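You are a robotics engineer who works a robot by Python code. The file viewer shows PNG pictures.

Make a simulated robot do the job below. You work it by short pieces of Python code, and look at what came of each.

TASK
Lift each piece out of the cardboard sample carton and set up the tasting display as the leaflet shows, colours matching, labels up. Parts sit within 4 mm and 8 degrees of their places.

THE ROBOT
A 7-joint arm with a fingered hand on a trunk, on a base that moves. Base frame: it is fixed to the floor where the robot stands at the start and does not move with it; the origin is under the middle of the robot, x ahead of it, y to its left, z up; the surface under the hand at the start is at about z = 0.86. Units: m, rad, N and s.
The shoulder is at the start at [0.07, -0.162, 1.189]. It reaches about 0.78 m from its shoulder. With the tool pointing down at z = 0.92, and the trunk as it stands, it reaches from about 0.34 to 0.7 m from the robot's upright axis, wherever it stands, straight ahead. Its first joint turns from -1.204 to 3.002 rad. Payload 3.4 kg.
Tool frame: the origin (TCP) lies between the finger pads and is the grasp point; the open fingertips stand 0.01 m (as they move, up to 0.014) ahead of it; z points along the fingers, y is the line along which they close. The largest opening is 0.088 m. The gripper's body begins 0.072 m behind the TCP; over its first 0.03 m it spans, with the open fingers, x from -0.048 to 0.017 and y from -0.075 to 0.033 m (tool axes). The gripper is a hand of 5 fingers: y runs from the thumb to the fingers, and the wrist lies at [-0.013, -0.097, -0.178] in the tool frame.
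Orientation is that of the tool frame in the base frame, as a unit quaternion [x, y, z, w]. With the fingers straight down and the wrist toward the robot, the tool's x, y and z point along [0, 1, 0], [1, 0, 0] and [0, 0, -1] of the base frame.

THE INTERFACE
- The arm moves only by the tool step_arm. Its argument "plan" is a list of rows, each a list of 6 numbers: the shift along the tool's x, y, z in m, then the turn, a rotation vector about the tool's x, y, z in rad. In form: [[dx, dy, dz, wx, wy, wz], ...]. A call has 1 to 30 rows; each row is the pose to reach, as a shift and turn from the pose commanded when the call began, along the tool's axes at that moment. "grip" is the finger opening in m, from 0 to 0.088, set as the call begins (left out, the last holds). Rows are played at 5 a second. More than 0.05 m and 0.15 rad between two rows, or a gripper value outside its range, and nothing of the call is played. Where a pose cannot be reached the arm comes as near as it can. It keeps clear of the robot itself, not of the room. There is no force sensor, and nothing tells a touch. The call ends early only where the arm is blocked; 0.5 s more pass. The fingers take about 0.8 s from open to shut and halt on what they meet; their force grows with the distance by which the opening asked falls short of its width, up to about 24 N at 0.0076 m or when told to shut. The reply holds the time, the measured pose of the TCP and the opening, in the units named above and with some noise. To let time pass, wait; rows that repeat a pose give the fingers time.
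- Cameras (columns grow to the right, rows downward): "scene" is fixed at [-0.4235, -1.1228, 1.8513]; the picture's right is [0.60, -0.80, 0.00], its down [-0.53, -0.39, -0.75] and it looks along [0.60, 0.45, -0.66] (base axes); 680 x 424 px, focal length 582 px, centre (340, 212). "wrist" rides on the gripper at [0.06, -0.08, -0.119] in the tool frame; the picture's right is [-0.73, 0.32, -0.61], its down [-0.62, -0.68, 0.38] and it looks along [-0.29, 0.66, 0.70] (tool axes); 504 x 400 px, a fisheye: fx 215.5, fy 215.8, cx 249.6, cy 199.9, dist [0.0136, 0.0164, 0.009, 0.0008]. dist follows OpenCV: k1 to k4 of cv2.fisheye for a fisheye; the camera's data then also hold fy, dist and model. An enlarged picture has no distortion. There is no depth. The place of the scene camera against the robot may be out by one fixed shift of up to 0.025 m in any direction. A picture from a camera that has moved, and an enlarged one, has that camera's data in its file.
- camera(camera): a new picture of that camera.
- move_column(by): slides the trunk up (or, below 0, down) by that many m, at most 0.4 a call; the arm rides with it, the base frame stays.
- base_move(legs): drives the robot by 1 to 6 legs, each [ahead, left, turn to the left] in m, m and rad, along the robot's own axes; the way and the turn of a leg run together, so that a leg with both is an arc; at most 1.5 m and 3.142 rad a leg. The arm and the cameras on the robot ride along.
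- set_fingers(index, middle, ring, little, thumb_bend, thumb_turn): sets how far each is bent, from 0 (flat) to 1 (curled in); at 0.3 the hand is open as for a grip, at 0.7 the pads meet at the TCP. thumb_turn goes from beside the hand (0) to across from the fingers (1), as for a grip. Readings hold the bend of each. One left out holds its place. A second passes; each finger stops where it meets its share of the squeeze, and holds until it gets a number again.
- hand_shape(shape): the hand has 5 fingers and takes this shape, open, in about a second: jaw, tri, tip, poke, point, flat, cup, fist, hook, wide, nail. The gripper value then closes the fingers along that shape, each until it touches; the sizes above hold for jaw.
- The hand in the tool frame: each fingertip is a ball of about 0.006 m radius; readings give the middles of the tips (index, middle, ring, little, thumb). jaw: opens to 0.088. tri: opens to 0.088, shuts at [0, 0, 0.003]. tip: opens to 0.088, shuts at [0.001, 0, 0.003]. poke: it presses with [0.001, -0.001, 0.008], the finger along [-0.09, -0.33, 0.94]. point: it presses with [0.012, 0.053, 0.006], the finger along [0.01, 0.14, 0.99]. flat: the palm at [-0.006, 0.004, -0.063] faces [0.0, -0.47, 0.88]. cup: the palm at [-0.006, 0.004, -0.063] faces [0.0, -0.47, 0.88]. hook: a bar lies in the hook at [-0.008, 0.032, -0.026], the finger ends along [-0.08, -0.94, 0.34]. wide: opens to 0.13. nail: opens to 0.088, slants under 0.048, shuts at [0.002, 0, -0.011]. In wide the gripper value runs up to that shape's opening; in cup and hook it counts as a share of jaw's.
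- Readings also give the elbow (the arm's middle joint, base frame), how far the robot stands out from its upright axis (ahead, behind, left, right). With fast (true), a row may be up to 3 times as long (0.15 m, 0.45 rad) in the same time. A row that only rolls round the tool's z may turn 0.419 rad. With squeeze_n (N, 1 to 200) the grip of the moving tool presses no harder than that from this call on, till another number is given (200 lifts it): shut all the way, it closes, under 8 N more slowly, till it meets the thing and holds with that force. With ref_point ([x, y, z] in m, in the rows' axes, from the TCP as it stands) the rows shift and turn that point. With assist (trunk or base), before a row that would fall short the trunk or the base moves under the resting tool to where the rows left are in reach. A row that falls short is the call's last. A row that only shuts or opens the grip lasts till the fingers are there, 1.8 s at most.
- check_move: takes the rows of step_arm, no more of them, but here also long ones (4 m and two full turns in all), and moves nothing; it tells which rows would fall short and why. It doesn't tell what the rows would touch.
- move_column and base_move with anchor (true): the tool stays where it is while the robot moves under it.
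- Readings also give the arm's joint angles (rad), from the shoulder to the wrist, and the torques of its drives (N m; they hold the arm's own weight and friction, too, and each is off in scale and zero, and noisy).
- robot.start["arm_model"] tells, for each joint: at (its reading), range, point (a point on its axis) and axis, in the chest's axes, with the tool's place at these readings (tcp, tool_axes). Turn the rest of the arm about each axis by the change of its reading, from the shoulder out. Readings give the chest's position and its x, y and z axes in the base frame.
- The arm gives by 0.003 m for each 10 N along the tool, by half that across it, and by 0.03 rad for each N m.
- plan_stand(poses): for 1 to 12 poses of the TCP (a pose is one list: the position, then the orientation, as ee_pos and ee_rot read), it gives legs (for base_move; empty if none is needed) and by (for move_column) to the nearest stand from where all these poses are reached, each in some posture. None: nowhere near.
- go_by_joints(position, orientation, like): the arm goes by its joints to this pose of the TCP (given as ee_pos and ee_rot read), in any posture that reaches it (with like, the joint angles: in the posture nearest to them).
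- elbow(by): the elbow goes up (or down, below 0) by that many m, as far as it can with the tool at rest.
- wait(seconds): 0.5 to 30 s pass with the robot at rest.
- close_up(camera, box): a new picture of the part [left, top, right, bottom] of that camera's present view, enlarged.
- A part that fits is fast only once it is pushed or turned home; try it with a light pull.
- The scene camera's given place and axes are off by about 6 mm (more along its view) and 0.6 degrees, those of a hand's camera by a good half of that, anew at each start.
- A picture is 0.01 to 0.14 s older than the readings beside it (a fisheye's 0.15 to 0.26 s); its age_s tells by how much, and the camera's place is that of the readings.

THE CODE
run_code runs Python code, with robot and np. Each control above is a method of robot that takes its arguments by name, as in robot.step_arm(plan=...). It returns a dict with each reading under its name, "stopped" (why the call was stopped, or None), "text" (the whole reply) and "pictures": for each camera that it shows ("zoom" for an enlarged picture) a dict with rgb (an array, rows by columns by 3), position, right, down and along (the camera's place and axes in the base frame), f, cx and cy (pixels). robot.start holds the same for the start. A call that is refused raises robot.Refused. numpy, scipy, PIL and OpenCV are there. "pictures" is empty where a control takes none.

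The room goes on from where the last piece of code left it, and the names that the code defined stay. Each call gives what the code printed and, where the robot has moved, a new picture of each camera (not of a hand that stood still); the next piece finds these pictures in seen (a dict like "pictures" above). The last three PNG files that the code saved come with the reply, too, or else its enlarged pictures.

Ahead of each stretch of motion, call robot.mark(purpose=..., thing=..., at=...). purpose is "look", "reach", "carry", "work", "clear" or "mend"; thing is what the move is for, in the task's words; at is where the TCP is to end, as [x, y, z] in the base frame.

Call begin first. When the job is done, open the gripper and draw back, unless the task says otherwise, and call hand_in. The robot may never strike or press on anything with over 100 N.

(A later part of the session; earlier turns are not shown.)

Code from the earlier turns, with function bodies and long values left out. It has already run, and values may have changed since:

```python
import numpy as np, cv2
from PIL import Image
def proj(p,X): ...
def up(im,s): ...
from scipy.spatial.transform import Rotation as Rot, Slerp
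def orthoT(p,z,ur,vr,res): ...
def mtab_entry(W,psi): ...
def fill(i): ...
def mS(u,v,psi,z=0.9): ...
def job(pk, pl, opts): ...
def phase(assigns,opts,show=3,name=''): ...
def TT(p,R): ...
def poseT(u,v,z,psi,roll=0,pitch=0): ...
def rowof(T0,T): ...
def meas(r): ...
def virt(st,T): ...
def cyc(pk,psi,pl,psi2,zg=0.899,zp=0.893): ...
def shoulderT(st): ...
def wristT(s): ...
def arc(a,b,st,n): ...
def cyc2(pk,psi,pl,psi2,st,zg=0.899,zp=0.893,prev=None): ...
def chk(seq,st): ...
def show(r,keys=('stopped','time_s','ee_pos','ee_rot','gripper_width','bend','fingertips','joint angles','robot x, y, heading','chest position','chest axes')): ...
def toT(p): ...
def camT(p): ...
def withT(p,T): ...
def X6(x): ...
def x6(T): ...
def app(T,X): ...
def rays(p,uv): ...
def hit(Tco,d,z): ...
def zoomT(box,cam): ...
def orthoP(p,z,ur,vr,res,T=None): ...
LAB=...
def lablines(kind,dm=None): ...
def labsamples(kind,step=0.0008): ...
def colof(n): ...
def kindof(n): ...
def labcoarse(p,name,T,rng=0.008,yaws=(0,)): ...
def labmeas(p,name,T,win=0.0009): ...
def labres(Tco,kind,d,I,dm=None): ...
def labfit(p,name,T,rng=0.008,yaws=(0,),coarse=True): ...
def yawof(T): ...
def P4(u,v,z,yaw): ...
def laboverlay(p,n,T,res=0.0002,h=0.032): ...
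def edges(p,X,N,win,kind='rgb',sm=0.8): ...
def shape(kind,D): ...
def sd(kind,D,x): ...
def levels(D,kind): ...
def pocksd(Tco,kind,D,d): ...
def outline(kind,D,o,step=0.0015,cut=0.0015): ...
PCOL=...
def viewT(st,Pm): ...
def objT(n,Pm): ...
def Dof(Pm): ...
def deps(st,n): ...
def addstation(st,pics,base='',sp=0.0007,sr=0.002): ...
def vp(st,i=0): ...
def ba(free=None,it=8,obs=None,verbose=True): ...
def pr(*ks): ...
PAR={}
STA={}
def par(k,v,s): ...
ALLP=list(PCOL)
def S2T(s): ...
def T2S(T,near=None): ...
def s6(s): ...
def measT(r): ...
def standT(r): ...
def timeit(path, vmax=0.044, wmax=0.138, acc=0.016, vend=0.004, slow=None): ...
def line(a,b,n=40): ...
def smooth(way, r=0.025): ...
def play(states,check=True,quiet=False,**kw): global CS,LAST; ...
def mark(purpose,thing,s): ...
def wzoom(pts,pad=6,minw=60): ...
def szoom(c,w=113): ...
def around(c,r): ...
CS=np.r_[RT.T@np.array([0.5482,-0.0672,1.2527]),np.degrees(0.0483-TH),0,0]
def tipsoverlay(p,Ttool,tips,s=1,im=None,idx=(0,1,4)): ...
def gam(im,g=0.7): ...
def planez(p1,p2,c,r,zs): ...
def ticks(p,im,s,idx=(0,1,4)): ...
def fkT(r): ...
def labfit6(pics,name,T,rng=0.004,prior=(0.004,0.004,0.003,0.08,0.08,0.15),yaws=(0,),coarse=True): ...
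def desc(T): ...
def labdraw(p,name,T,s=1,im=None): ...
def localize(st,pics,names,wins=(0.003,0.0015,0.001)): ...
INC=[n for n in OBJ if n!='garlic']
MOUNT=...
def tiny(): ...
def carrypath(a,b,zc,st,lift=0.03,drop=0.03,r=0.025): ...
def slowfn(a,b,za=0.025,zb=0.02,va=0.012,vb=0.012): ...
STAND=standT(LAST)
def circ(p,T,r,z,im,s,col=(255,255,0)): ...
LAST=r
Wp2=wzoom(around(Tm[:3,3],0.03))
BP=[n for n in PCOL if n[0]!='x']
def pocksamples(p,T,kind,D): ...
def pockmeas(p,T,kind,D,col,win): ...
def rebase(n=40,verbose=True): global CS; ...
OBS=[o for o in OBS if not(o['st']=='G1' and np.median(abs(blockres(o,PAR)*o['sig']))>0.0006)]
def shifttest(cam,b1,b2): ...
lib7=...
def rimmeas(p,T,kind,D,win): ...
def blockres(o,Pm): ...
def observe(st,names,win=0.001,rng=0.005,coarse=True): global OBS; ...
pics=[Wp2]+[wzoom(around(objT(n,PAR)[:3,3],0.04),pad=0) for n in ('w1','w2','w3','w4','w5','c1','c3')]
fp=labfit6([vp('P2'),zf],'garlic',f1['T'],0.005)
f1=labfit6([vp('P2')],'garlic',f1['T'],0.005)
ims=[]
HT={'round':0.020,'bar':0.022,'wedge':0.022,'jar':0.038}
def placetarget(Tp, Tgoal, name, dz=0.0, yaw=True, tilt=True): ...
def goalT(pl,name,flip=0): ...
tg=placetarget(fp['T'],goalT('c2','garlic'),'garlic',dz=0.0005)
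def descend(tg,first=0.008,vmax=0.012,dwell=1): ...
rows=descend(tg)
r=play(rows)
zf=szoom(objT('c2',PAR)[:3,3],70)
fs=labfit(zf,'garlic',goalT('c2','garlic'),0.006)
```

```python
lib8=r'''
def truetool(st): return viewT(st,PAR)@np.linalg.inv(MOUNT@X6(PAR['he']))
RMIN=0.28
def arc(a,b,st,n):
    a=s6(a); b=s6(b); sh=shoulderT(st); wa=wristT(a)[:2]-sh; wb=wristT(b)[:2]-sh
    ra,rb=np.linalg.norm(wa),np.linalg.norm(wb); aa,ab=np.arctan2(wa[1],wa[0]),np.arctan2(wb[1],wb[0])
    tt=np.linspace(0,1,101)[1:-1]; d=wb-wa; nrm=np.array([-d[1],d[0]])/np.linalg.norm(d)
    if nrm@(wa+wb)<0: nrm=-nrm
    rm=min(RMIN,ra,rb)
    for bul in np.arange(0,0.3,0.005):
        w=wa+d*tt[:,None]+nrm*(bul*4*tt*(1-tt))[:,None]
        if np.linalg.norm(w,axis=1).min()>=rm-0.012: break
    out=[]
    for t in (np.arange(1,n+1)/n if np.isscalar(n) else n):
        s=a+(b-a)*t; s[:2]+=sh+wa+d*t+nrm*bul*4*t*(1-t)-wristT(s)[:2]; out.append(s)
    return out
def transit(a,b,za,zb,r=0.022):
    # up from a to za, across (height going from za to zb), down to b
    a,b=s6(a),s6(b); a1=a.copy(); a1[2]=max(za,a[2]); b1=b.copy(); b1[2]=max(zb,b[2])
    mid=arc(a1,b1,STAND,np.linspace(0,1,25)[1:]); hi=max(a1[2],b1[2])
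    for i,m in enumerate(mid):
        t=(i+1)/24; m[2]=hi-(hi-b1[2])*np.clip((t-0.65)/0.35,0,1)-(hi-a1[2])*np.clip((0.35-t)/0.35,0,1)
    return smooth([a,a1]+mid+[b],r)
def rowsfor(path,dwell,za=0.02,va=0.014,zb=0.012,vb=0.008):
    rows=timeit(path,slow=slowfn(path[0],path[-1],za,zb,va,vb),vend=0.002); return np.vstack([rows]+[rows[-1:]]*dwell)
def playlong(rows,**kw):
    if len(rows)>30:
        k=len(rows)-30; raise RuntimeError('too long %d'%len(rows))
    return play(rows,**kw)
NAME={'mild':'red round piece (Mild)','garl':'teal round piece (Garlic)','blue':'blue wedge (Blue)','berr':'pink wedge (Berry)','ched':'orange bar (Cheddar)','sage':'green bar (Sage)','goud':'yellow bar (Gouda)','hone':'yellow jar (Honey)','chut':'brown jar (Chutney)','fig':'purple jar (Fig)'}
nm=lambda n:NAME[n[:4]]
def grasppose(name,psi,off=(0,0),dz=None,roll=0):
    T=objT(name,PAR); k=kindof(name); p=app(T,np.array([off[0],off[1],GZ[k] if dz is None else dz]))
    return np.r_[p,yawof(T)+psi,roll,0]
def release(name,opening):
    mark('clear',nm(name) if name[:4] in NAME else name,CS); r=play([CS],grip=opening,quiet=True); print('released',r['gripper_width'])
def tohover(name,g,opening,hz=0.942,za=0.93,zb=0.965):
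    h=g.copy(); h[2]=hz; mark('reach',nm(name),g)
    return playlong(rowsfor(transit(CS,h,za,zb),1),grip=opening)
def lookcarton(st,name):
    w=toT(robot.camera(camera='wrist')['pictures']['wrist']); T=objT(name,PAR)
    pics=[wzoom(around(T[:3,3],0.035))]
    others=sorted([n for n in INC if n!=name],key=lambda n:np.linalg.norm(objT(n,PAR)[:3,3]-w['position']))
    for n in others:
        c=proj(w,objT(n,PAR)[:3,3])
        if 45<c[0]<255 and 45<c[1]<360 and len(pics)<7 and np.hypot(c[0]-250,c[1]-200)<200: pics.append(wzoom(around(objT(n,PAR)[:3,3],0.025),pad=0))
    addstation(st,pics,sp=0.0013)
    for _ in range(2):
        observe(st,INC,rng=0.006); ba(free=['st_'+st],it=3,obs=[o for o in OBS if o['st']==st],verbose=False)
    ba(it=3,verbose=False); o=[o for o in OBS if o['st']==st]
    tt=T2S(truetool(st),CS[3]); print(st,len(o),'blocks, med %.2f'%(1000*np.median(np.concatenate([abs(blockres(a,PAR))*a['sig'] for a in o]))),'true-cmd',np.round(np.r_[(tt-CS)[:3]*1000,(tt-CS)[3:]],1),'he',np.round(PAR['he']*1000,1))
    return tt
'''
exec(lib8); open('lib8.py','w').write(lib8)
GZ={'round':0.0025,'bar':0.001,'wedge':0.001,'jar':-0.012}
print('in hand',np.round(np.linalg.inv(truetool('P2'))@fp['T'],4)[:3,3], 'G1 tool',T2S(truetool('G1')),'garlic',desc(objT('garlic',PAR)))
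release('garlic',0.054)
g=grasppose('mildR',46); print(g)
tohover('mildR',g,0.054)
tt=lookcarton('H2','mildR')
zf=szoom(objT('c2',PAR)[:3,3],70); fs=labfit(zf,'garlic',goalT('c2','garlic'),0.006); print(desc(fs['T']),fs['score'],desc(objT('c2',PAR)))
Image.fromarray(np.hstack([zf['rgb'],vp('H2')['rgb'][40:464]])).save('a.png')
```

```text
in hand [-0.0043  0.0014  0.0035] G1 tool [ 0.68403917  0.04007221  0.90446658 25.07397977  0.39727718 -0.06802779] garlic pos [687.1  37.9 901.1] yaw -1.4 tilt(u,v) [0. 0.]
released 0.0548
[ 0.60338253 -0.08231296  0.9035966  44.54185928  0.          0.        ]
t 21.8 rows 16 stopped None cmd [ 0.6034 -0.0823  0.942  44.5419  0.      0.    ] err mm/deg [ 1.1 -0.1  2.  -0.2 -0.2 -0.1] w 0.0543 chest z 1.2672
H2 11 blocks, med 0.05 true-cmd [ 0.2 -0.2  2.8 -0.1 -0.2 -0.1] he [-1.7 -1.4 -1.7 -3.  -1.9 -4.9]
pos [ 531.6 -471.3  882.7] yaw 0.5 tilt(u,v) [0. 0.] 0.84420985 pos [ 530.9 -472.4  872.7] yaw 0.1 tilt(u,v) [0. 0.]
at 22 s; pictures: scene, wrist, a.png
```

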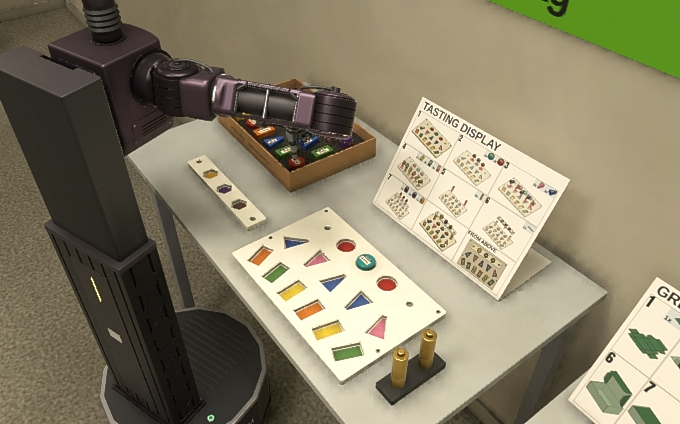

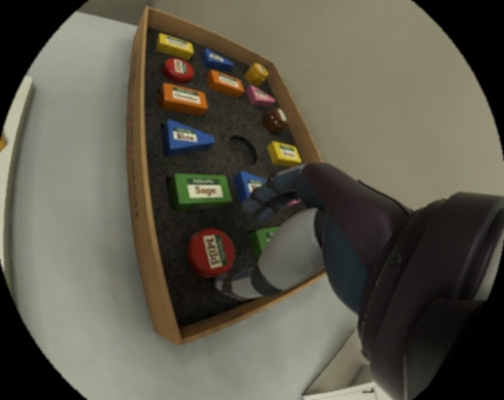

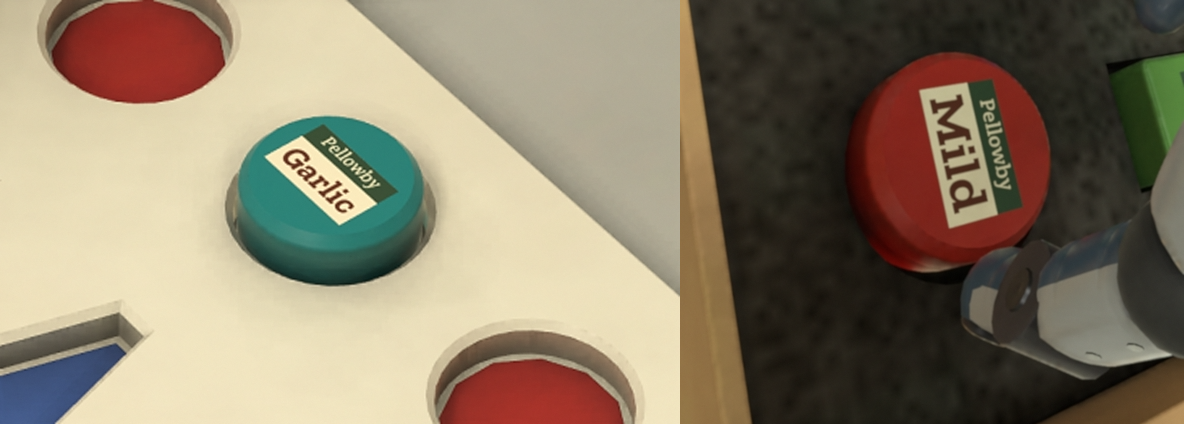

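```python
lib9=r'''
def grasp(name,g,tt,wrange,sq=10):
    global TCL
    tg=g.copy(); tg[:4]-=(tt-CS)[:4]
    r=play(descend(tg,first=0.01,vmax=0.016,dwell=0))
    r=play([CS],grip=0.0,squeeze_n=sq,quiet=True); print('grip',r['gripper_width'],[r['fingertips'][i] for i in(0,1,4)])
    p=wzoom(around(measT(r)[:3,3],0.033)); Tc=camT(p)@X6(PAR['he']); p=withT(p,Tc)
    f=labfit6([p],name,objT(name,PAR),0.007,yaws=(-6,-3,0,3,6)); TCL=np.linalg.inv(Tc)@f['T']; Tt=Tc@np.linalg.inv(MOUNT@X6(PAR['he']))
    print('after closing',desc(f['T']),'score %.2f'%f['score'],'in hand',np.round((np.linalg.inv(Tt)@f['T'])[:3,3]*1000,1))
    if name in INC: INC.remove(name)
    if not wrange[0]<r['gripper_width']<wrange[1]:
        Image.fromarray(labdraw(p,name,f['T'])).save('a.png'); raise RuntimeError('grip width')
    return p,f
def carry(name,pl,psi_guess,flip=0,hh=0.021,zc=0.968,zb=0.94,dwell=2):
    Tl=S2T(CS)@MOUNT@X6(PAR['he'])@TCL
    h=placetarget(Tl,goalT(pl,name,flip),name,dz=hh,tilt=False); h[3]=psi_guess+(h[3]-psi_guess+180)%360-180; h[4:]=CS[4:]
    e=h.copy(); e[2]-=hh; mark('carry',nm(name),e)
    return playlong(rowsfor(transit(CS,h,zc,zb),dwell,za=0.018,va=0.012))
FREE=[n for n in PCOL if n[0]!='x' and n!='c2']
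def lookboard(st,name,pl,flip=0,marks=None):
    w=toT(robot.camera(camera='wrist')['pictures']['wrist']); Tt=measT(LAST)
    pics=[wzoom(around(Tt[:3,3],0.036))]; marks=[n for n in FREE if n!=pl] if marks is None else marks
    for n in sorted(marks,key=lambda n:np.linalg.norm(objT(n,PAR)[:3,3]-Tt[:3,3])):
        c=proj(w,objT(n,PAR)[:3,3])
        if 40<c[0]<320 and 35<c[1]<375 and len(pics)<7 and np.hypot(c[0]-250,c[1]-200)<205 and not(c[0]>250 and 165<c[1]<295): pics.append(wzoom(around(objT(n,PAR)[:3,3],0.028),pad=0))
    addstation(st,pics,sp=0.0015)
    for win in (0.004,0.002,0.001,0.001):
        observe(st,marks,win); ba(free=['st_'+st],it=3,obs=[o for o in OBS if o['st']==st],verbose=False)
    ba(it=2,verbose=False); o=[o for o in OBS if o['st']==st]
    tt=T2S(truetool(st),CS[3]); print(st,len(o),'blocks, med %.2f'%(1000*np.median(np.concatenate([abs(blockres(a,PAR))*a['sig'] for a in o]))),'true-cmd',np.round(np.r_[(tt-CS)[:3]*1000,(tt-CS)[3:]],1),'he',np.round(PAR['he']*1000,1))
    p=vp(st); f=labfit6([p],name,camT(p)@TCL,0.005,yaws=(-3,0,3)); print('wrist',desc(f['T']),f['n'],'%.2f %.2f'%(f['med'],f['score']),'in hand',np.round((np.linalg.inv(truetool(st))@f['T'])[:3,3]*1000,1))
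    zf=szoom(f['T'][:3,3]-[0,0,0.01],75); fs=labfit(zf,name,f['T'],0.003)
    if fs: print('scene',desc(fs['T']),'%.2f %.2f'%(fs['score'],fs['frac']))
    G=goalT(pl,name,flip); print('goal ',desc(G))
    Image.fromarray(gam(np.hstack([labdraw(zf,name,f['T'])[:,60:620],labdraw(p,name,f['T'])[40:464]]),0.8)).save('a.png')
    return f['T'],G
'''
exec(lib9); open('lib9.py','w').write(lib9)
GZ['round']=0.003
g=grasppose('mildR',46); grasp('mildR',g,tt,(0.034,0.044))
carry('mildR','c3',46)
Tp,G=lookboard('P3','mildR','c3')
```

```text
t 23.3 rows 5 stopped None cmd [ 0.6022 -0.0807  0.9014 44.662   0.      0.    ] err mm/deg [-0.  -0.1  1.6  0.1 -0.2  0. ] w 0.0543 chest z 1.2672
grip 0.0372 [[0.0079, 0.0243, 0.0044], [-0.0071, 0.0231, 0.0029], [0.0005, -0.0264, 0.0022]]
after closing pos [603.6 -81.5 899.9] yaw -1.1 tilt(u,v) [-0.1  0.8] score 0.73 in hand [-0.6  0.5  3.2]
t 29.0 rows 19 stopped None cmd [ 0.5302 -0.5467  0.9069 46.0024  0.      0.    ] err mm/deg [-1.3 -1.2  1.8  0.3 -0.4  0.2] w 0.0362 chest z 1.2701
P3 8 blocks, med 0.04 true-cmd [-1.1 -0.5  3.   0.3 -0.3  0.1] he [-0.6 -1.2 -1.  -3.1 -1.6 -4.6]
wrist pos [ 530.8 -547.9  906.6] yaw 0.2 tilt(u,v) [-0.8  2. ] [111] 0.08 0.73 in hand [-1.7  0.7  3.3]
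goal  pos [ 531.9 -548.4  882.4] yaw 0.1 tilt(u,v) [0. 0.]
at 29 s; pictures: scene, wrist, a.png
```

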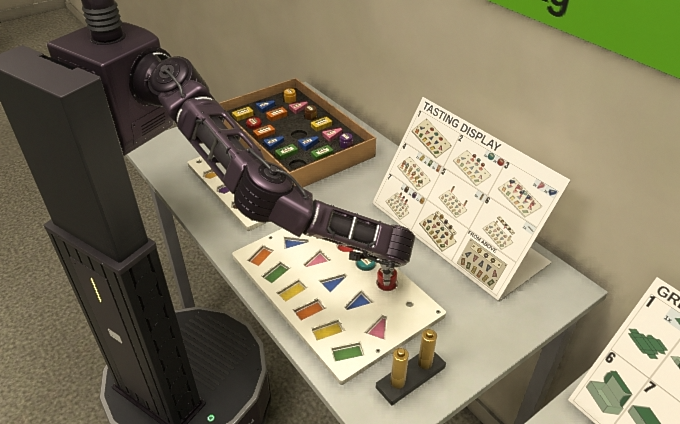

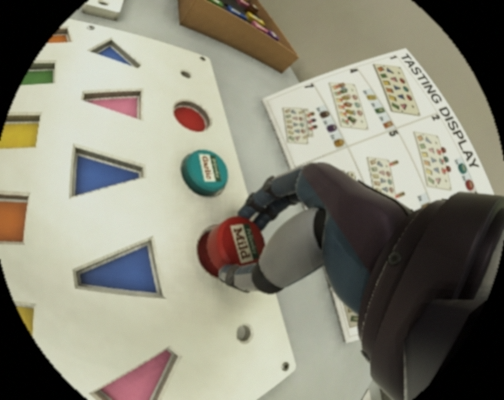

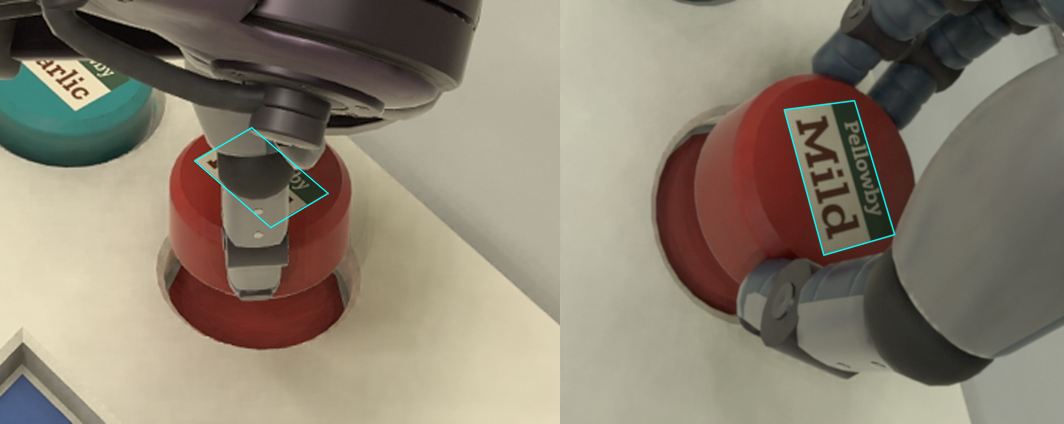

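```python
lib10=r'''
def seat(name,pl,Tp,G,opening,dz=0.0005,tilt=True,go=True):
    e0=T2S(measT(LAST),CS[3])-CS; p0=vp([k for k in STA][-1]); TCL0=np.linalg.inv(camT(p0))@Tp
    tg=placetarget(Tp,G,name,dz=dz,tilt=tilt); r=play(descend(tg))
    e1=T2S(measT(r),CS[3])-CS
    p=wzoom(around(measT(r)[:3,3],0.033)); Tc=camT(p)@X6(PAR['he']); p=withT(p,Tc); f=labfit6([p],name,Tc@TCL0,0.005,yaws=(-3,0,3))
    d=f['T'][:3,3]-(Tc@TCL0)[:3,3]; print('moved in hand',np.round(d*1000,1),'z lag %.1f'%(1000*(e1[2]-e0[2])),'tilt',np.round(np.degrees(f['T'][:2,2]),1))
    if abs(d[2])>0.0035 or e1[2]-e0[2]>0.0035 or np.degrees(np.linalg.norm(f['T'][:2,2]))>5:
        Image.fromarray(np.hstack([szoom(G[:3,3],75)['rgb'],labdraw(p,name,f['T'])[40:464]])).save('a.png'); raise RuntimeError('not seated')
    if pl in FREE: FREE.remove(pl)
    DONE[pl]=(name,G)
    if go: release(name,opening)
def checkplaced(pl):
    name,G=DONE[pl]; flip=round((yawof(G)-yawof(objT(pl,PAR)))/60)*60; G=goalT(pl,name,flip)
    zf=szoom(G[:3,3],75); fs=labfit(zf,name,G,0.006,yaws=(-4,0,4))
    if fs: print('placed',name,pl,'off mm',np.round((fs['T'][:2,3]-G[:2,3])*1000,1),'deg %.1f'%((yawof(fs['T'])-yawof(G)+180)%360-180),'score %.2f'%fs['score'])
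    else: print('placed',name,pl,'not seen')
    return zf
def pair(zf,st): Image.fromarray(gam(np.hstack([cv2.resize(zf['rgb'][62:362,140:540],(400,300)),cv2.resize(vp(st)['rgb'],(300,300),interpolation=cv2.INTER_AREA)]),0.8)).save('a.png')
'''
exec(lib10); open('lib10.py','w').write(lib10)
DONE={'c2':('garlic',goalT('c2','garlic'))}
seat('mildR','c3',Tp,G,0.054)
rebase()
g=grasppose('mildL',55)
tohover('mildL',g,0.054)
tt=lookcarton('H3','mildL')
pair(checkplaced('c3'),'H3')
```

```text
t 30.2 rows 5 stopped None cmd [ 0.5313 -0.5472  0.8833 45.8975  1.9549 -0.8589] err mm/deg [ 0.8 -1.7  2.9  0.2 -0.2  0.1] w 0.0364 chest z 1.2702
moved in hand [-0.4  0.3 -0. ] z lag 1.1 tilt [-2.3  1.2]
released 0.054
rebase [-0.1 -0.7  1.8 -2.2 -1.3 -0. ] rms [0.7 0.7 1.1 0.5 0.5 0.8]
t 37.9 rows 23 stopped None cmd [ 0.6109  0.1632  0.942  53.539   0.      0.    ] err mm/deg [-0.7 -0.4  0.1  0.2  0.  -0. ] w 0.0539 chest z 1.269
H3 3 blocks, med 0.04 true-cmd [-0.6 -1.   1.4  0.2 -0.   0. ] he [-0.3 -1.3 -0.8 -3.1 -1.5 -4.7]
placed mildR c3 off mm [1.6 1.6] deg -0.1 score 0.76
at 38 s; pictures: scene, wrist, a.png
```

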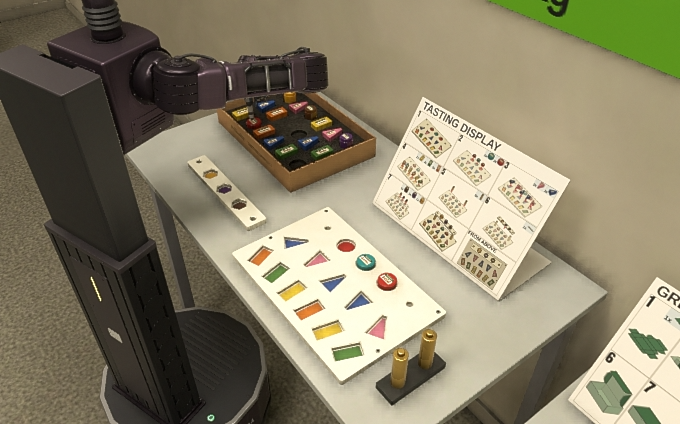

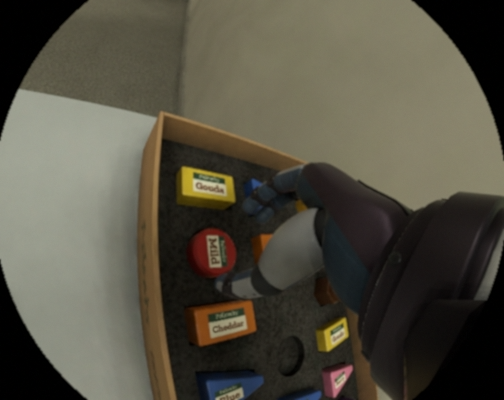

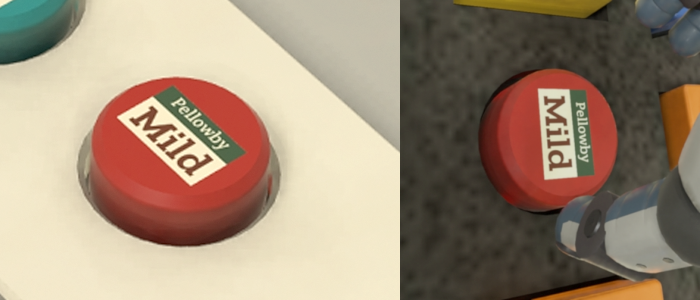

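```python
g=grasppose('mildL',55); grasp('mildL',g,tt,(0.034,0.044))
carry('mildL','c1',55)
Tp,G=lookboard('P4','mildL','c1')
def stereo(pl,st):
    name,G=DONE[pl]; flip=round((yawof(G)-yawof(objT(pl,PAR)))/60)*60; G=goalT(pl,name,flip)
    p=withT(wzoom(around(G[:3,3],0.025),pad=0),viewT(st,PAR)); z=szoom(G[:3,3],75)
    f=labfit6([p],name,G,0.006,yaws=(-3,0,3)); print(pl,'wrist only',desc(np.linalg.inv(G)@f['T']),'%.2f'%f['score'])
    f=labfit6([p,z],name,f['T'],coarse=False); print(pl,'both',desc(np.linalg.inv(G)@f['T']),f['n'],'%.2f'%f['med'])
stereo('c2','P4')
```

```text
t 39.2 rows 5 stopped None cmd [ 0.6119  0.1641  0.9025 53.3331  0.      0.    ] err mm/deg [ 1.   0.2  1.4 -0.   0.1  0.1] w 0.0539 chest z 1.2691
grip 0.0378 [[0.0078, 0.0254, 0.004], [-0.0075, 0.0238, 0.0029], [0.0006, -0.0268, 0.0028]]
after closing pos [612.5 165.  899.9] yaw -1.5 tilt(u,v) [-0.2  0.6] score 0.74 in hand [0.5 1.2 2.8]
t 46.3 rows 22 stopped None cmd [ 0.5317 -0.4005  0.9063 54.8051  0.      0.    ] err mm/deg [-1.3 -0.   0.4 -0.3  0.2  0.2] w 0.0373 chest z 1.2709
P4 4 blocks, med 0.06 true-cmd [-0.7 -0.2  0.5 -0.2  0.3  0.1] he [-0.5 -1.5 -0.8 -2.6 -1.8 -4.6]
wrist pos [ 528.2 -397.6  902.9] yaw -3.4 tilt(u,v) [-2.3  2.8] [132] 0.09 0.74 in hand [4.  0.9 3.9]
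scene pos [ 528.2 -397.6  902.9] yaw -3.5 tilt(u,v) [-2.3  2.8] 0.56 0.41
goal  pos [ 532.1 -399.1  882.3] yaw 0.1 tilt(u,v) [0. 0.]
c2 wrist only pos [ 0.2 -0.4  0.4] yaw 0.5 tilt(u,v) [-0.1 -0.2] 0.79
c2 both pos [-0.4 -0.   1.5] yaw 0.4 tilt(u,v) [ 0.5 -0. ] [137, 137] 0.58
at 46 s; pictures: scene, wrist, a.png
```

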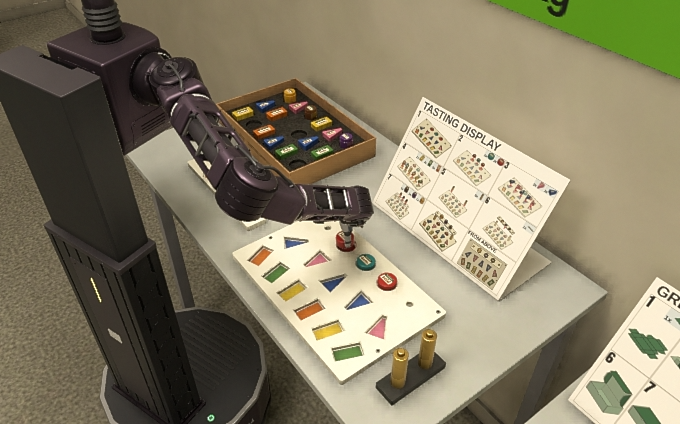

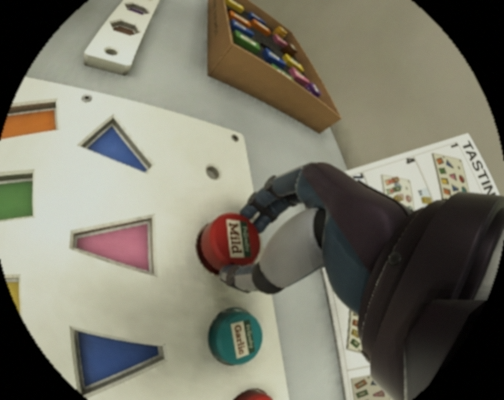

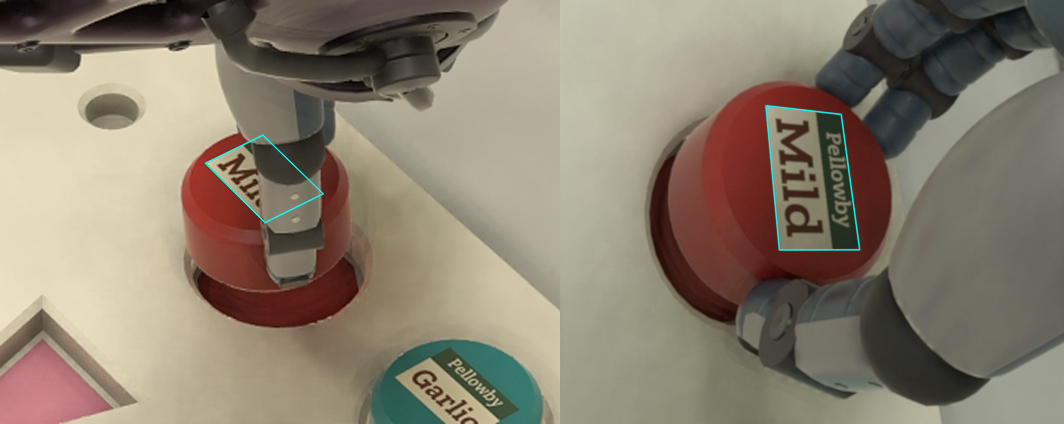

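```python
HT.update(round=0.021,bar=0.023,wedge=0.023)
G=goalT('c1','mildL')
seat('mildL','c1',Tp,G,0.054)
# wedge shape relative to its label, from the hover pictures
ims=[]
for st,i,n in (('W2',3,'blueF'),('W2',1,'berryL'),('W2',3,'chedF')):
    ims.append(laboverlay(vp(st,i),n,objT(n,PAR),0.0002,0.042))
Image.fromarray(gam(np.hstack(ims),0.8)).save('a.png')
for n in INC: print(n,desc(objT(n,PAR)))
```

```text
t 47.3 rows 4 stopped None cmd [ 0.5359 -0.4019  0.8869 58.3069  3.5092 -0.9092] err mm/deg [ 0.5 -0.   1.5  0.3 -0.  -0.2] w 0.0373 chest z 1.2709
moved in hand [-0.2  0.3 -0.5] z lag 1.1 tilt [-0.6 -0.2]
released 0.0547
goudaF pos [610.7 227.2 902.8] yaw -1.5 tilt(u,v) [0. 0.]
chedF pos [610.2 101.4 902.8] yaw -1.4 tilt(u,v) [0. 0.]
blueF pos [598.7  38.6 902.8] yaw -1.4 tilt(u,v) [0. 0.]
sageF pos [608.5 -22.2 902.8] yaw -1.4 tilt(u,v) [0. 0.]
blueL pos [684.1 225.1 902.8] yaw -1.5 tilt(u,v) [0. 0.]
chedM pos [692.8 163.4 902.8] yaw -1.5 tilt(u,v) [0. 0.]
blueR pos [677.3 -20.8 902.8] yaw -1.4 tilt(u,v) [0. 0.]
sageM pos [684.9 -85.8 902.8] yaw -1.4 tilt(u,v) [0. 0.]
honey pos [777.7 221.1 918.7] yaw -1.6 tilt(u,v) [0. 0.]
berryL pos [762.3 157.4 902.8] yaw -1.7 tilt(u,v) [0. 0.]
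chutney pos [773.   98.6 918.7] yaw -1.6 tilt(u,v) [0. 0.]
goudaB pos [769.5  37.  902.8] yaw -1.5 tilt(u,v) [0. 0.]
berryR pos [757.7 -26.8 902.8] yaw -1.9 tilt(u,v) [0. 0.]
fig pos [767.2 -87.7 918.7] yaw -1.6 tilt(u,v) [0. 0.]
at 49 s; pictures: scene, wrist, a.png
```

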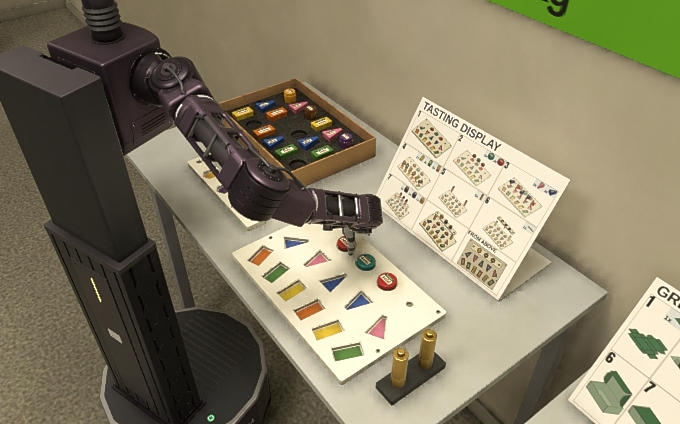

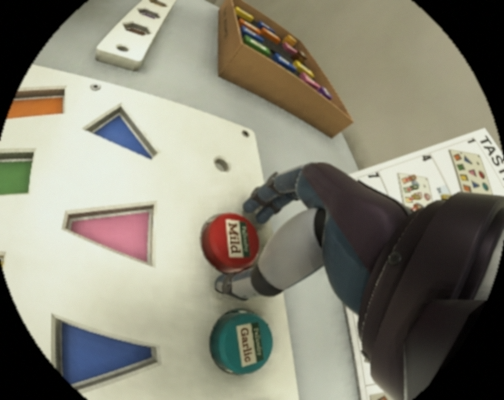

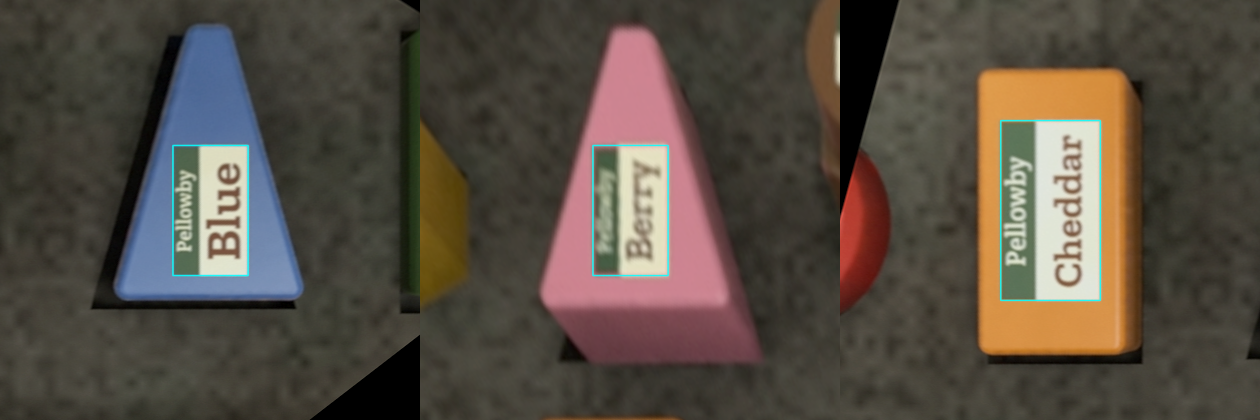

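```python
def goalT(pl,name,flip=0): return objT(pl,PAR)@P4(0.00065 if pl[0]=='w' else 0,0,-0.010+HT[kindof(name)],flip)
g=grasppose('blueF',90,(0.002,0))
tohover('blueF',g,0.044)
tt=lookcarton('H4','blueF')
zf=checkplaced('c1')
Tt=truetool('H4'); zs_=szoom(Tt[:3,3]+[0,0,0.015],70); zw=withT(wzoom(app(Tt,np.array(LAST['fingertips'])[[0,1,4]]),pad=24),viewT('H4',PAR))
def ruler(p,im,s,x):
    for y in np.arange(-0.05,0.051,0.01):
        for z in np.arange(-0.03,0.011,0.01):
            if abs(y)<0.015: continue
            uv=(proj(p,app(Tt,np.array([x,y,z])))+0.5)*s-0.5; cv2.circle(im,tuple(np.round(uv).astype(int)),2,(255,0,0) if abs(z)<1e-6 else (0,255,255),-1)
    return im
Image.fromarray(gam(np.hstack([ruler(zs_,up(zs_['rgb'],1.25),1.25,0.007),ruler(zw,up(zw['rgb'],530/504),530/504,0.007)]),0.6)).save('a.png'); print(LAST['fingertips'])
```

```text
t 53.1 rows 17 stopped None cmd [ 0.6007  0.0385  0.942  88.562   0.      0.    ] err mm/deg [ 1.   1.1 -0.1  0.   0.2 -0.1] w 0.0436 chest z 1.2654
H4 2 blocks, med 0.04 true-cmd [ 0.5 -0.1 -0.5  0.   0.2  0. ] he [-1.3 -1.2 -1.8 -2.5 -1.9 -4.8]
placed mildL c1 off mm [0.9 1. ] deg -0.0 score 0.76
[[0.0075, 0.0278, 0.0035], [-0.0066, 0.0279, 0.0035], [-0.0209, -0.006, -0.0477], [-0.0293, -0.0072, -0.0518], [0.0001, -0.0287, 0.0033]]
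at 53 s; pictures: scene, wrist, a.png
```

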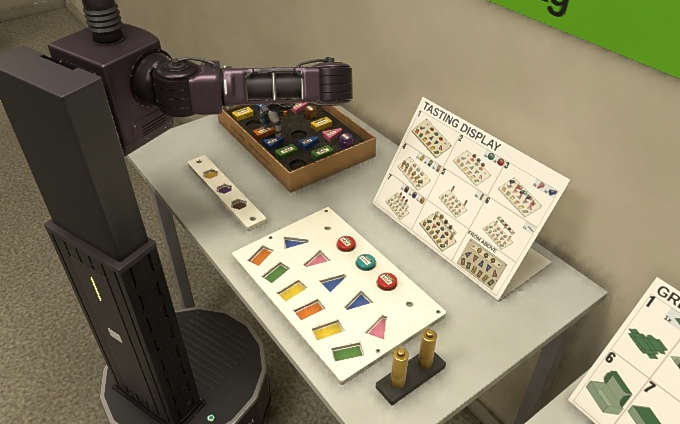

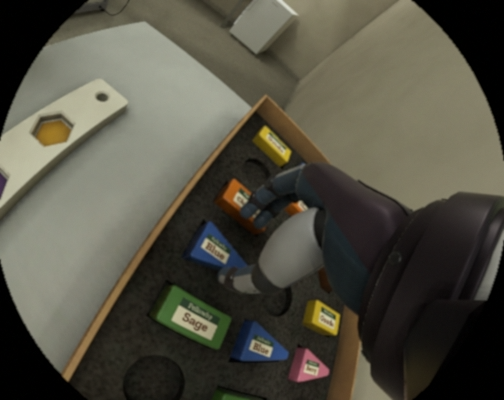

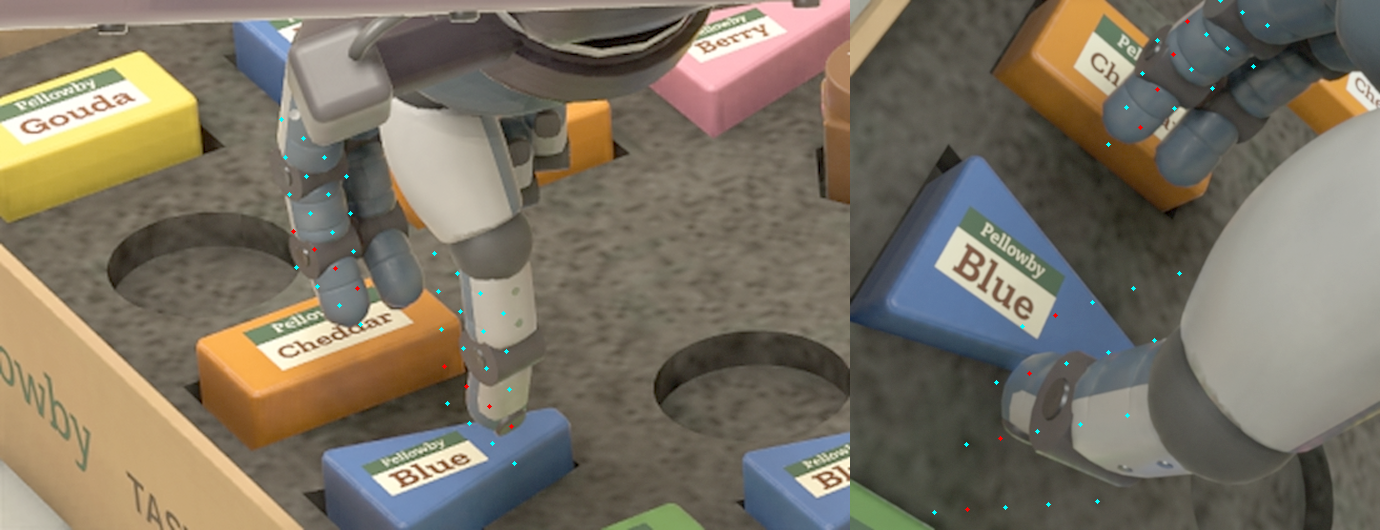

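```python
GZ['wedge']=0.0005; GZ['bar']=0.0005
g=grasppose('blueF',90,(0.002,0)); print(desc(objT('blueF',PAR)))
p,f=grasp('blueF',g,tt,(0.02,0.033))
Image.fromarray(gam(np.hstack([szoom(g[:3],70)['rgb'][:,60:620],labdraw(p,'blueF',f['T'])[40:464]]),0.7)).save('a.png')
```

```text
pos [597.4  38.8 902.7] yaw -1.4 tilt(u,v) [0. 0.]
t 54.4 rows 5 stopped None cmd [ 0.5989  0.0388  0.9037 88.5633  0.      0.    ] err mm/deg [ 0.1  1.   1.4  0.   0.2 -0.1] w 0.0436 chest z 1.269
grip 0.0243 [[0.0071, 0.021, 0.0029], [-0.0078, 0.0175, 0.0024], [0.0001, -0.0163, 0.002]]
after closing pos [596.9  40.5 902.1] yaw -1.4 tilt(u,v) [-0.   0.2] score 0.72 in hand [1.7 1.6 2.5]
at 56 s; pictures: scene, wrist, a.png
```

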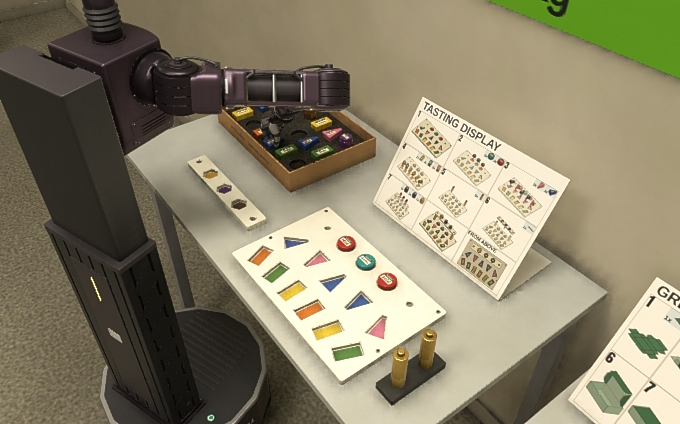

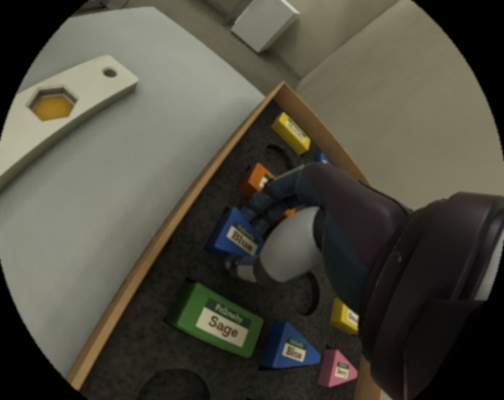

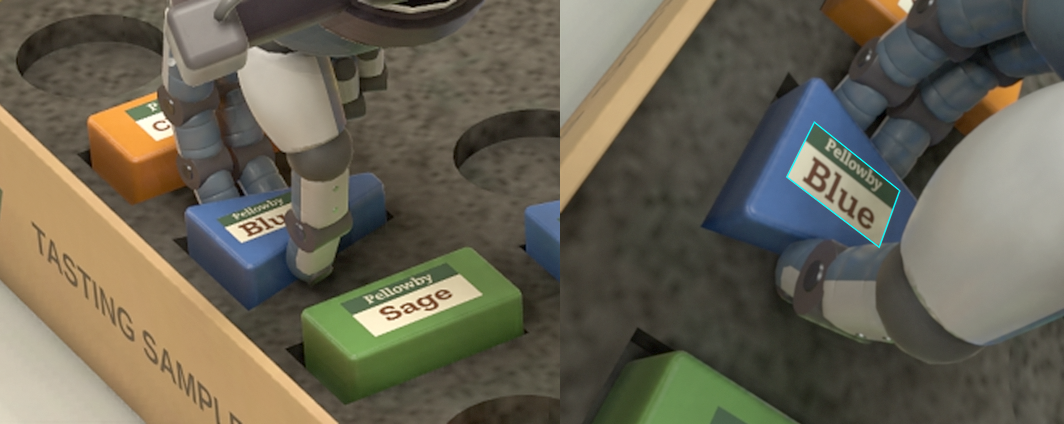

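```python
carry('blueF','w1',60,hh=0.021,zc=0.97)
Tp,G=lookboard('P5','blueF','w1')
```

```text
t 60.7 rows 18 stopped None cmd [ 0.4355 -0.3157  0.9087 60.1171  0.      0.    ] err mm/deg [-1.3  0.2  1.7  0.   0.  -0.1] w 0.0238 chest z 1.2675
P5 6 blocks, med 0.03 true-cmd [-0.8 -0.7  0.8  0.   0.1 -0. ] he [-1.4 -1.5 -1.7 -2.3 -1.9 -5.1]
wrist pos [ 434.1 -314.3  906.9] yaw -30.4 tilt(u,v) [-0.2  0.4] [121] 0.14 0.74 in hand [1.6 1.5 2.7]
scene pos [ 435.2 -313.8  906.9] yaw -30.5 tilt(u,v) [-0.2  0.4] 0.67 0.51
goal  pos [ 435.  -313.4  885.2] yaw -29.9 tilt(u,v) [0. 0.]
at 61 s; pictures: scene, wrist, a.png
```

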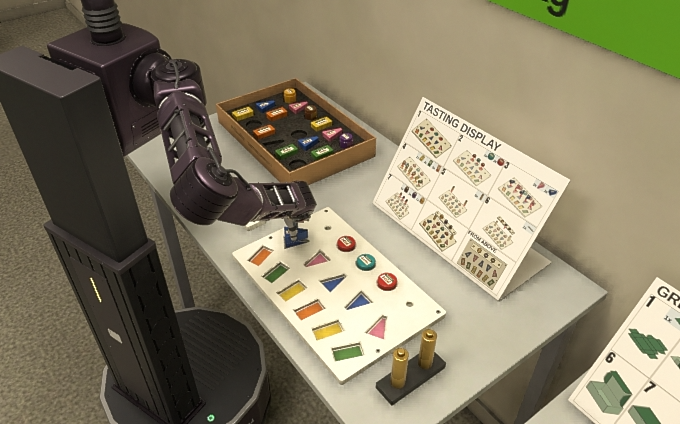

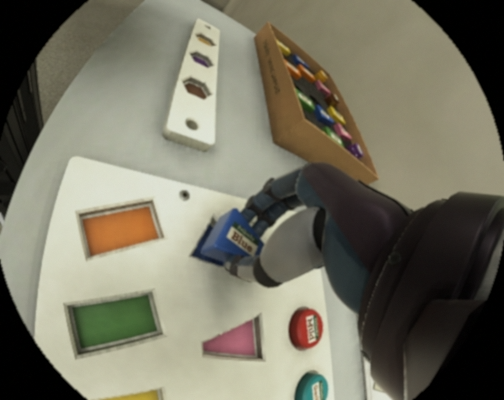

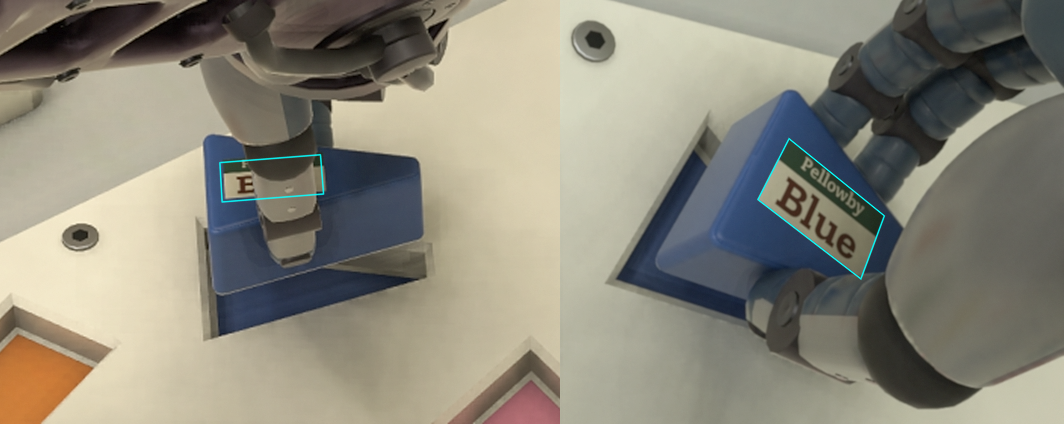

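```python
Tp[:2,3]+=[0.0004,0.0002]
seat('blueF','w1',Tp,G,0.042)
rebase()
g=grasppose('blueR',90,(0.002,0))
tohover('blueR',g,0.042)
tt=lookcarton('H5','blueR')
pair(checkplaced('w1'),'H5')
```

```text
t 61.9 rows 4 stopped None cmd [ 0.4361 -0.3149  0.8876 60.6215  0.377  -0.2785] err mm/deg [-0.5  0.2  1.2  0.1  0.3 -0.1] w 0.0242 chest z 1.2675
moved in hand [-0.7 -0.1 -0. ] z lag -0.5 tilt [-0.8  0.1]
released 0.0427
rebase [-0.   0.2  0.7  0.5  1.2  0. ] rms [0.7 0.6 1.  0.5 0.6 0.7]
t 67.7 rows 16 stopped None cmd [ 0.6782 -0.0205  0.942  88.5786  0.      0.    ] err mm/deg [-1.2 -1.7 -0.7 -0.1 -0.1 -0. ] w 0.0424 chest z 1.2679
H5 5 blocks, med 0.04 true-cmd [-1.3 -2.5 -1.  -0.  -0.1 -0. ] he [-1.6 -1.8 -1.7 -2.5 -2.  -5.2]
placed blueF w1 off mm [0.1 0.8] deg 0.4 score 0.80
at 68 s; pictures: scene, wrist, a.png
```

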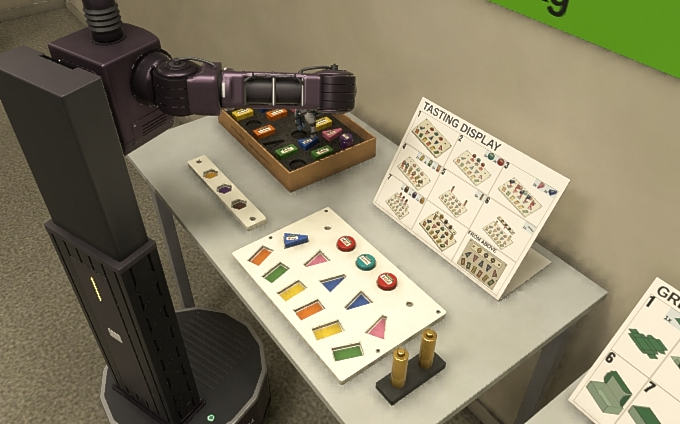

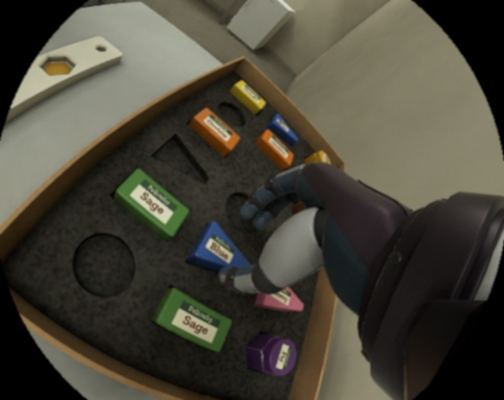

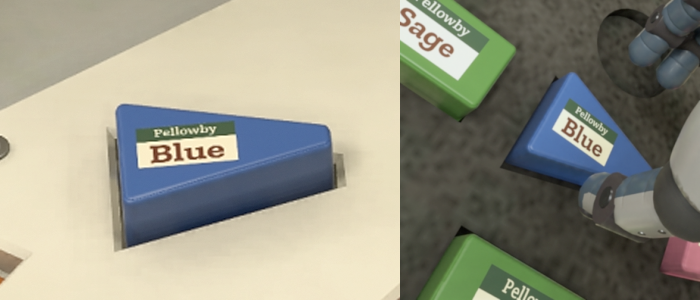

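```python
g=grasppose('blueR',90,(0.002,0)); p,f=grasp('blueR',g,tt,(0.02,0.033))
carry('blueR','w3',90,zc=0.97)
Tp,G=lookboard('P6','blueR','w3')
```

```text
t 69.0 rows 5 stopped None cmd [ 0.6794 -0.0176  0.9042 88.6522  0.      0.    ] err mm/deg [ 0.5 -0.9 -0.6 -0.  -0.1 -0.1] w 0.0424 chest z 1.2679
grip 0.0255 [[0.0069, 0.0203, 0.0028], [-0.0066, 0.013, 0.003], [0.0001, -0.0237, 0.0028]]
after closing pos [675.9 -19.7 902.2] yaw -1.6 tilt(u,v) [-0.1  0.2] score 0.77 in hand [ 2.9 -0.7  1.5]
t 75.1 rows 20 stopped None cmd [ 0.4369 -0.4722  0.9078 90.282   0.      0.    ] err mm/deg [-0.7  0.7 -0.3 -0.4 -0.   0.2] w 0.0228 chest z 1.2659
P6 18 blocks, med 0.04 true-cmd [ 0.8 -1.  -0.8 -0.2 -0.   0.2] he [-1.6 -1.9 -1.7 -2.4 -2.  -5.3]
wrist pos [ 433.8 -474.4  905.8] yaw -1.5 tilt(u,v) [-0.8  0.7] [123] 0.07 0.75 in hand [ 3.9 -1.2  1.2]
scene pos [ 434.6 -472.5  905.8] yaw -1.3 tilt(u,v) [-0.8  0.7] 0.57 0.59
goal  pos [ 434.  -472.8  885.3] yaw 0.0 tilt(u,v) [0. 0.]
at 75 s; pictures: scene, wrist, a.png
```

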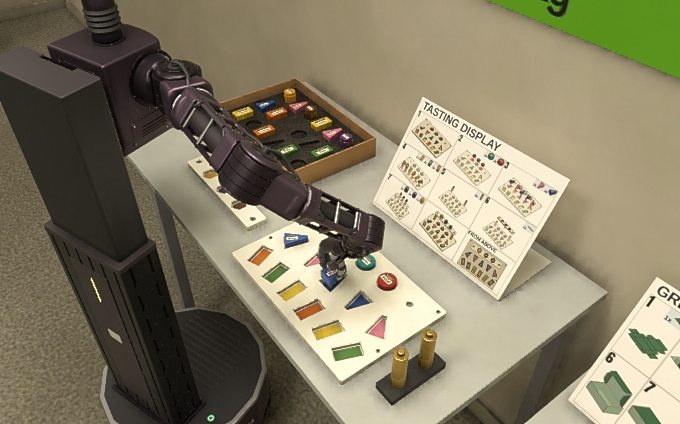

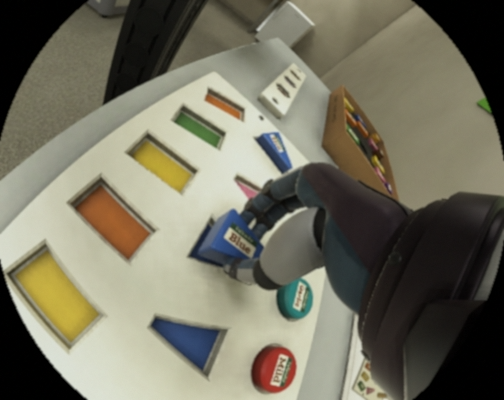

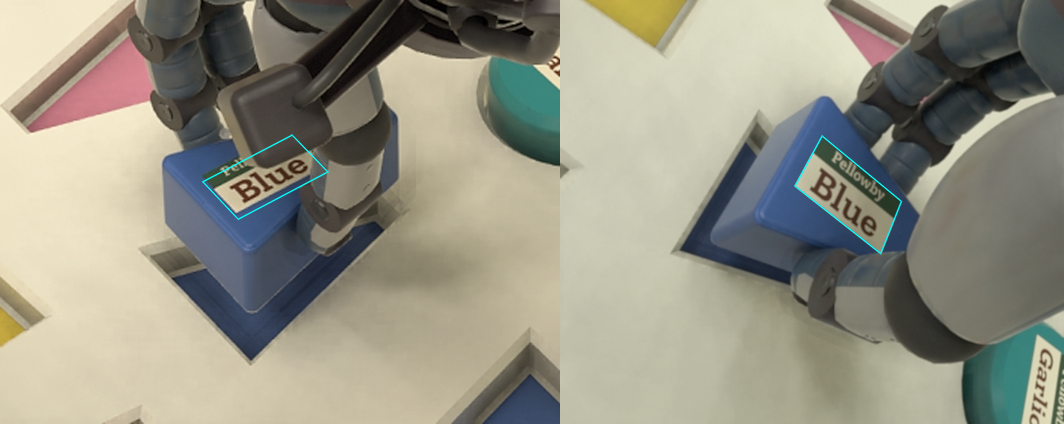

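```python
def fuse(Tp,name,w=0.8):
    zf=szoom(Tp[:3,3]-[0,0,0.01],75); fs=labfit(zf,name,Tp,0.003)
    if fs is None or fs['score']<0.5 or fs['frac']<0.4: return Tp
    d=fs['T'][:3,3]-Tp[:3,3]; n=Tp[:3,3]-zf['position']; n/=np.linalg.norm(n); d=d-(d@n)*n
    T=Tp.copy(); T[:3,3]+=w*d; print('fused',np.round(w*d*1000,1)); return T
seat('blueR','w3',fuse(Tp,'blueR'),G,0.042)
rebase()
g=grasppose('blueL',90,(0.002,0))
tohover('blueL',g,0.042)
tt=lookcarton('H6','blueL')
pair(checkplaced('w3'),'H6')
```

```text
fused [0.2 0.9 0.8]
t 76.3 rows 4 stopped None cmd [ 0.4369 -0.4714  0.887  91.8012  0.7999 -0.7437] err mm/deg [-1.  -1.1 -0.3  0.1 -0.1  0.1] w 0.0231 chest z 1.2658
moved in hand [-0.3 -0.8 -0.6] z lag 0.0 tilt [-0.   0.2]
released 0.0428
rebase [-0.2 -0.1 -0.2 -0.1 -0.4 -0.5] rms [0.7 0.7 0.9 0.5 0.6 0.8]
t 83.5 rows 24 stopped None cmd [ 0.6848  0.2259  0.942  88.5172  0.      0.    ] err mm/deg [-0.6  0.6 -0.5 -0.2  0.  -0. ] w 0.0426 chest z 1.2674
H6 3 blocks, med 0.04 true-cmd [-0.5 -0.5 -0.3 -0.1  0.2  0. ] he [-1.8 -1.9 -1.8 -2.4 -2.1 -5.3]
placed blueR w3 off mm [0.8 0.9] deg 0.6 score 0.80
at 84 s; pictures: scene, wrist, a.png
```

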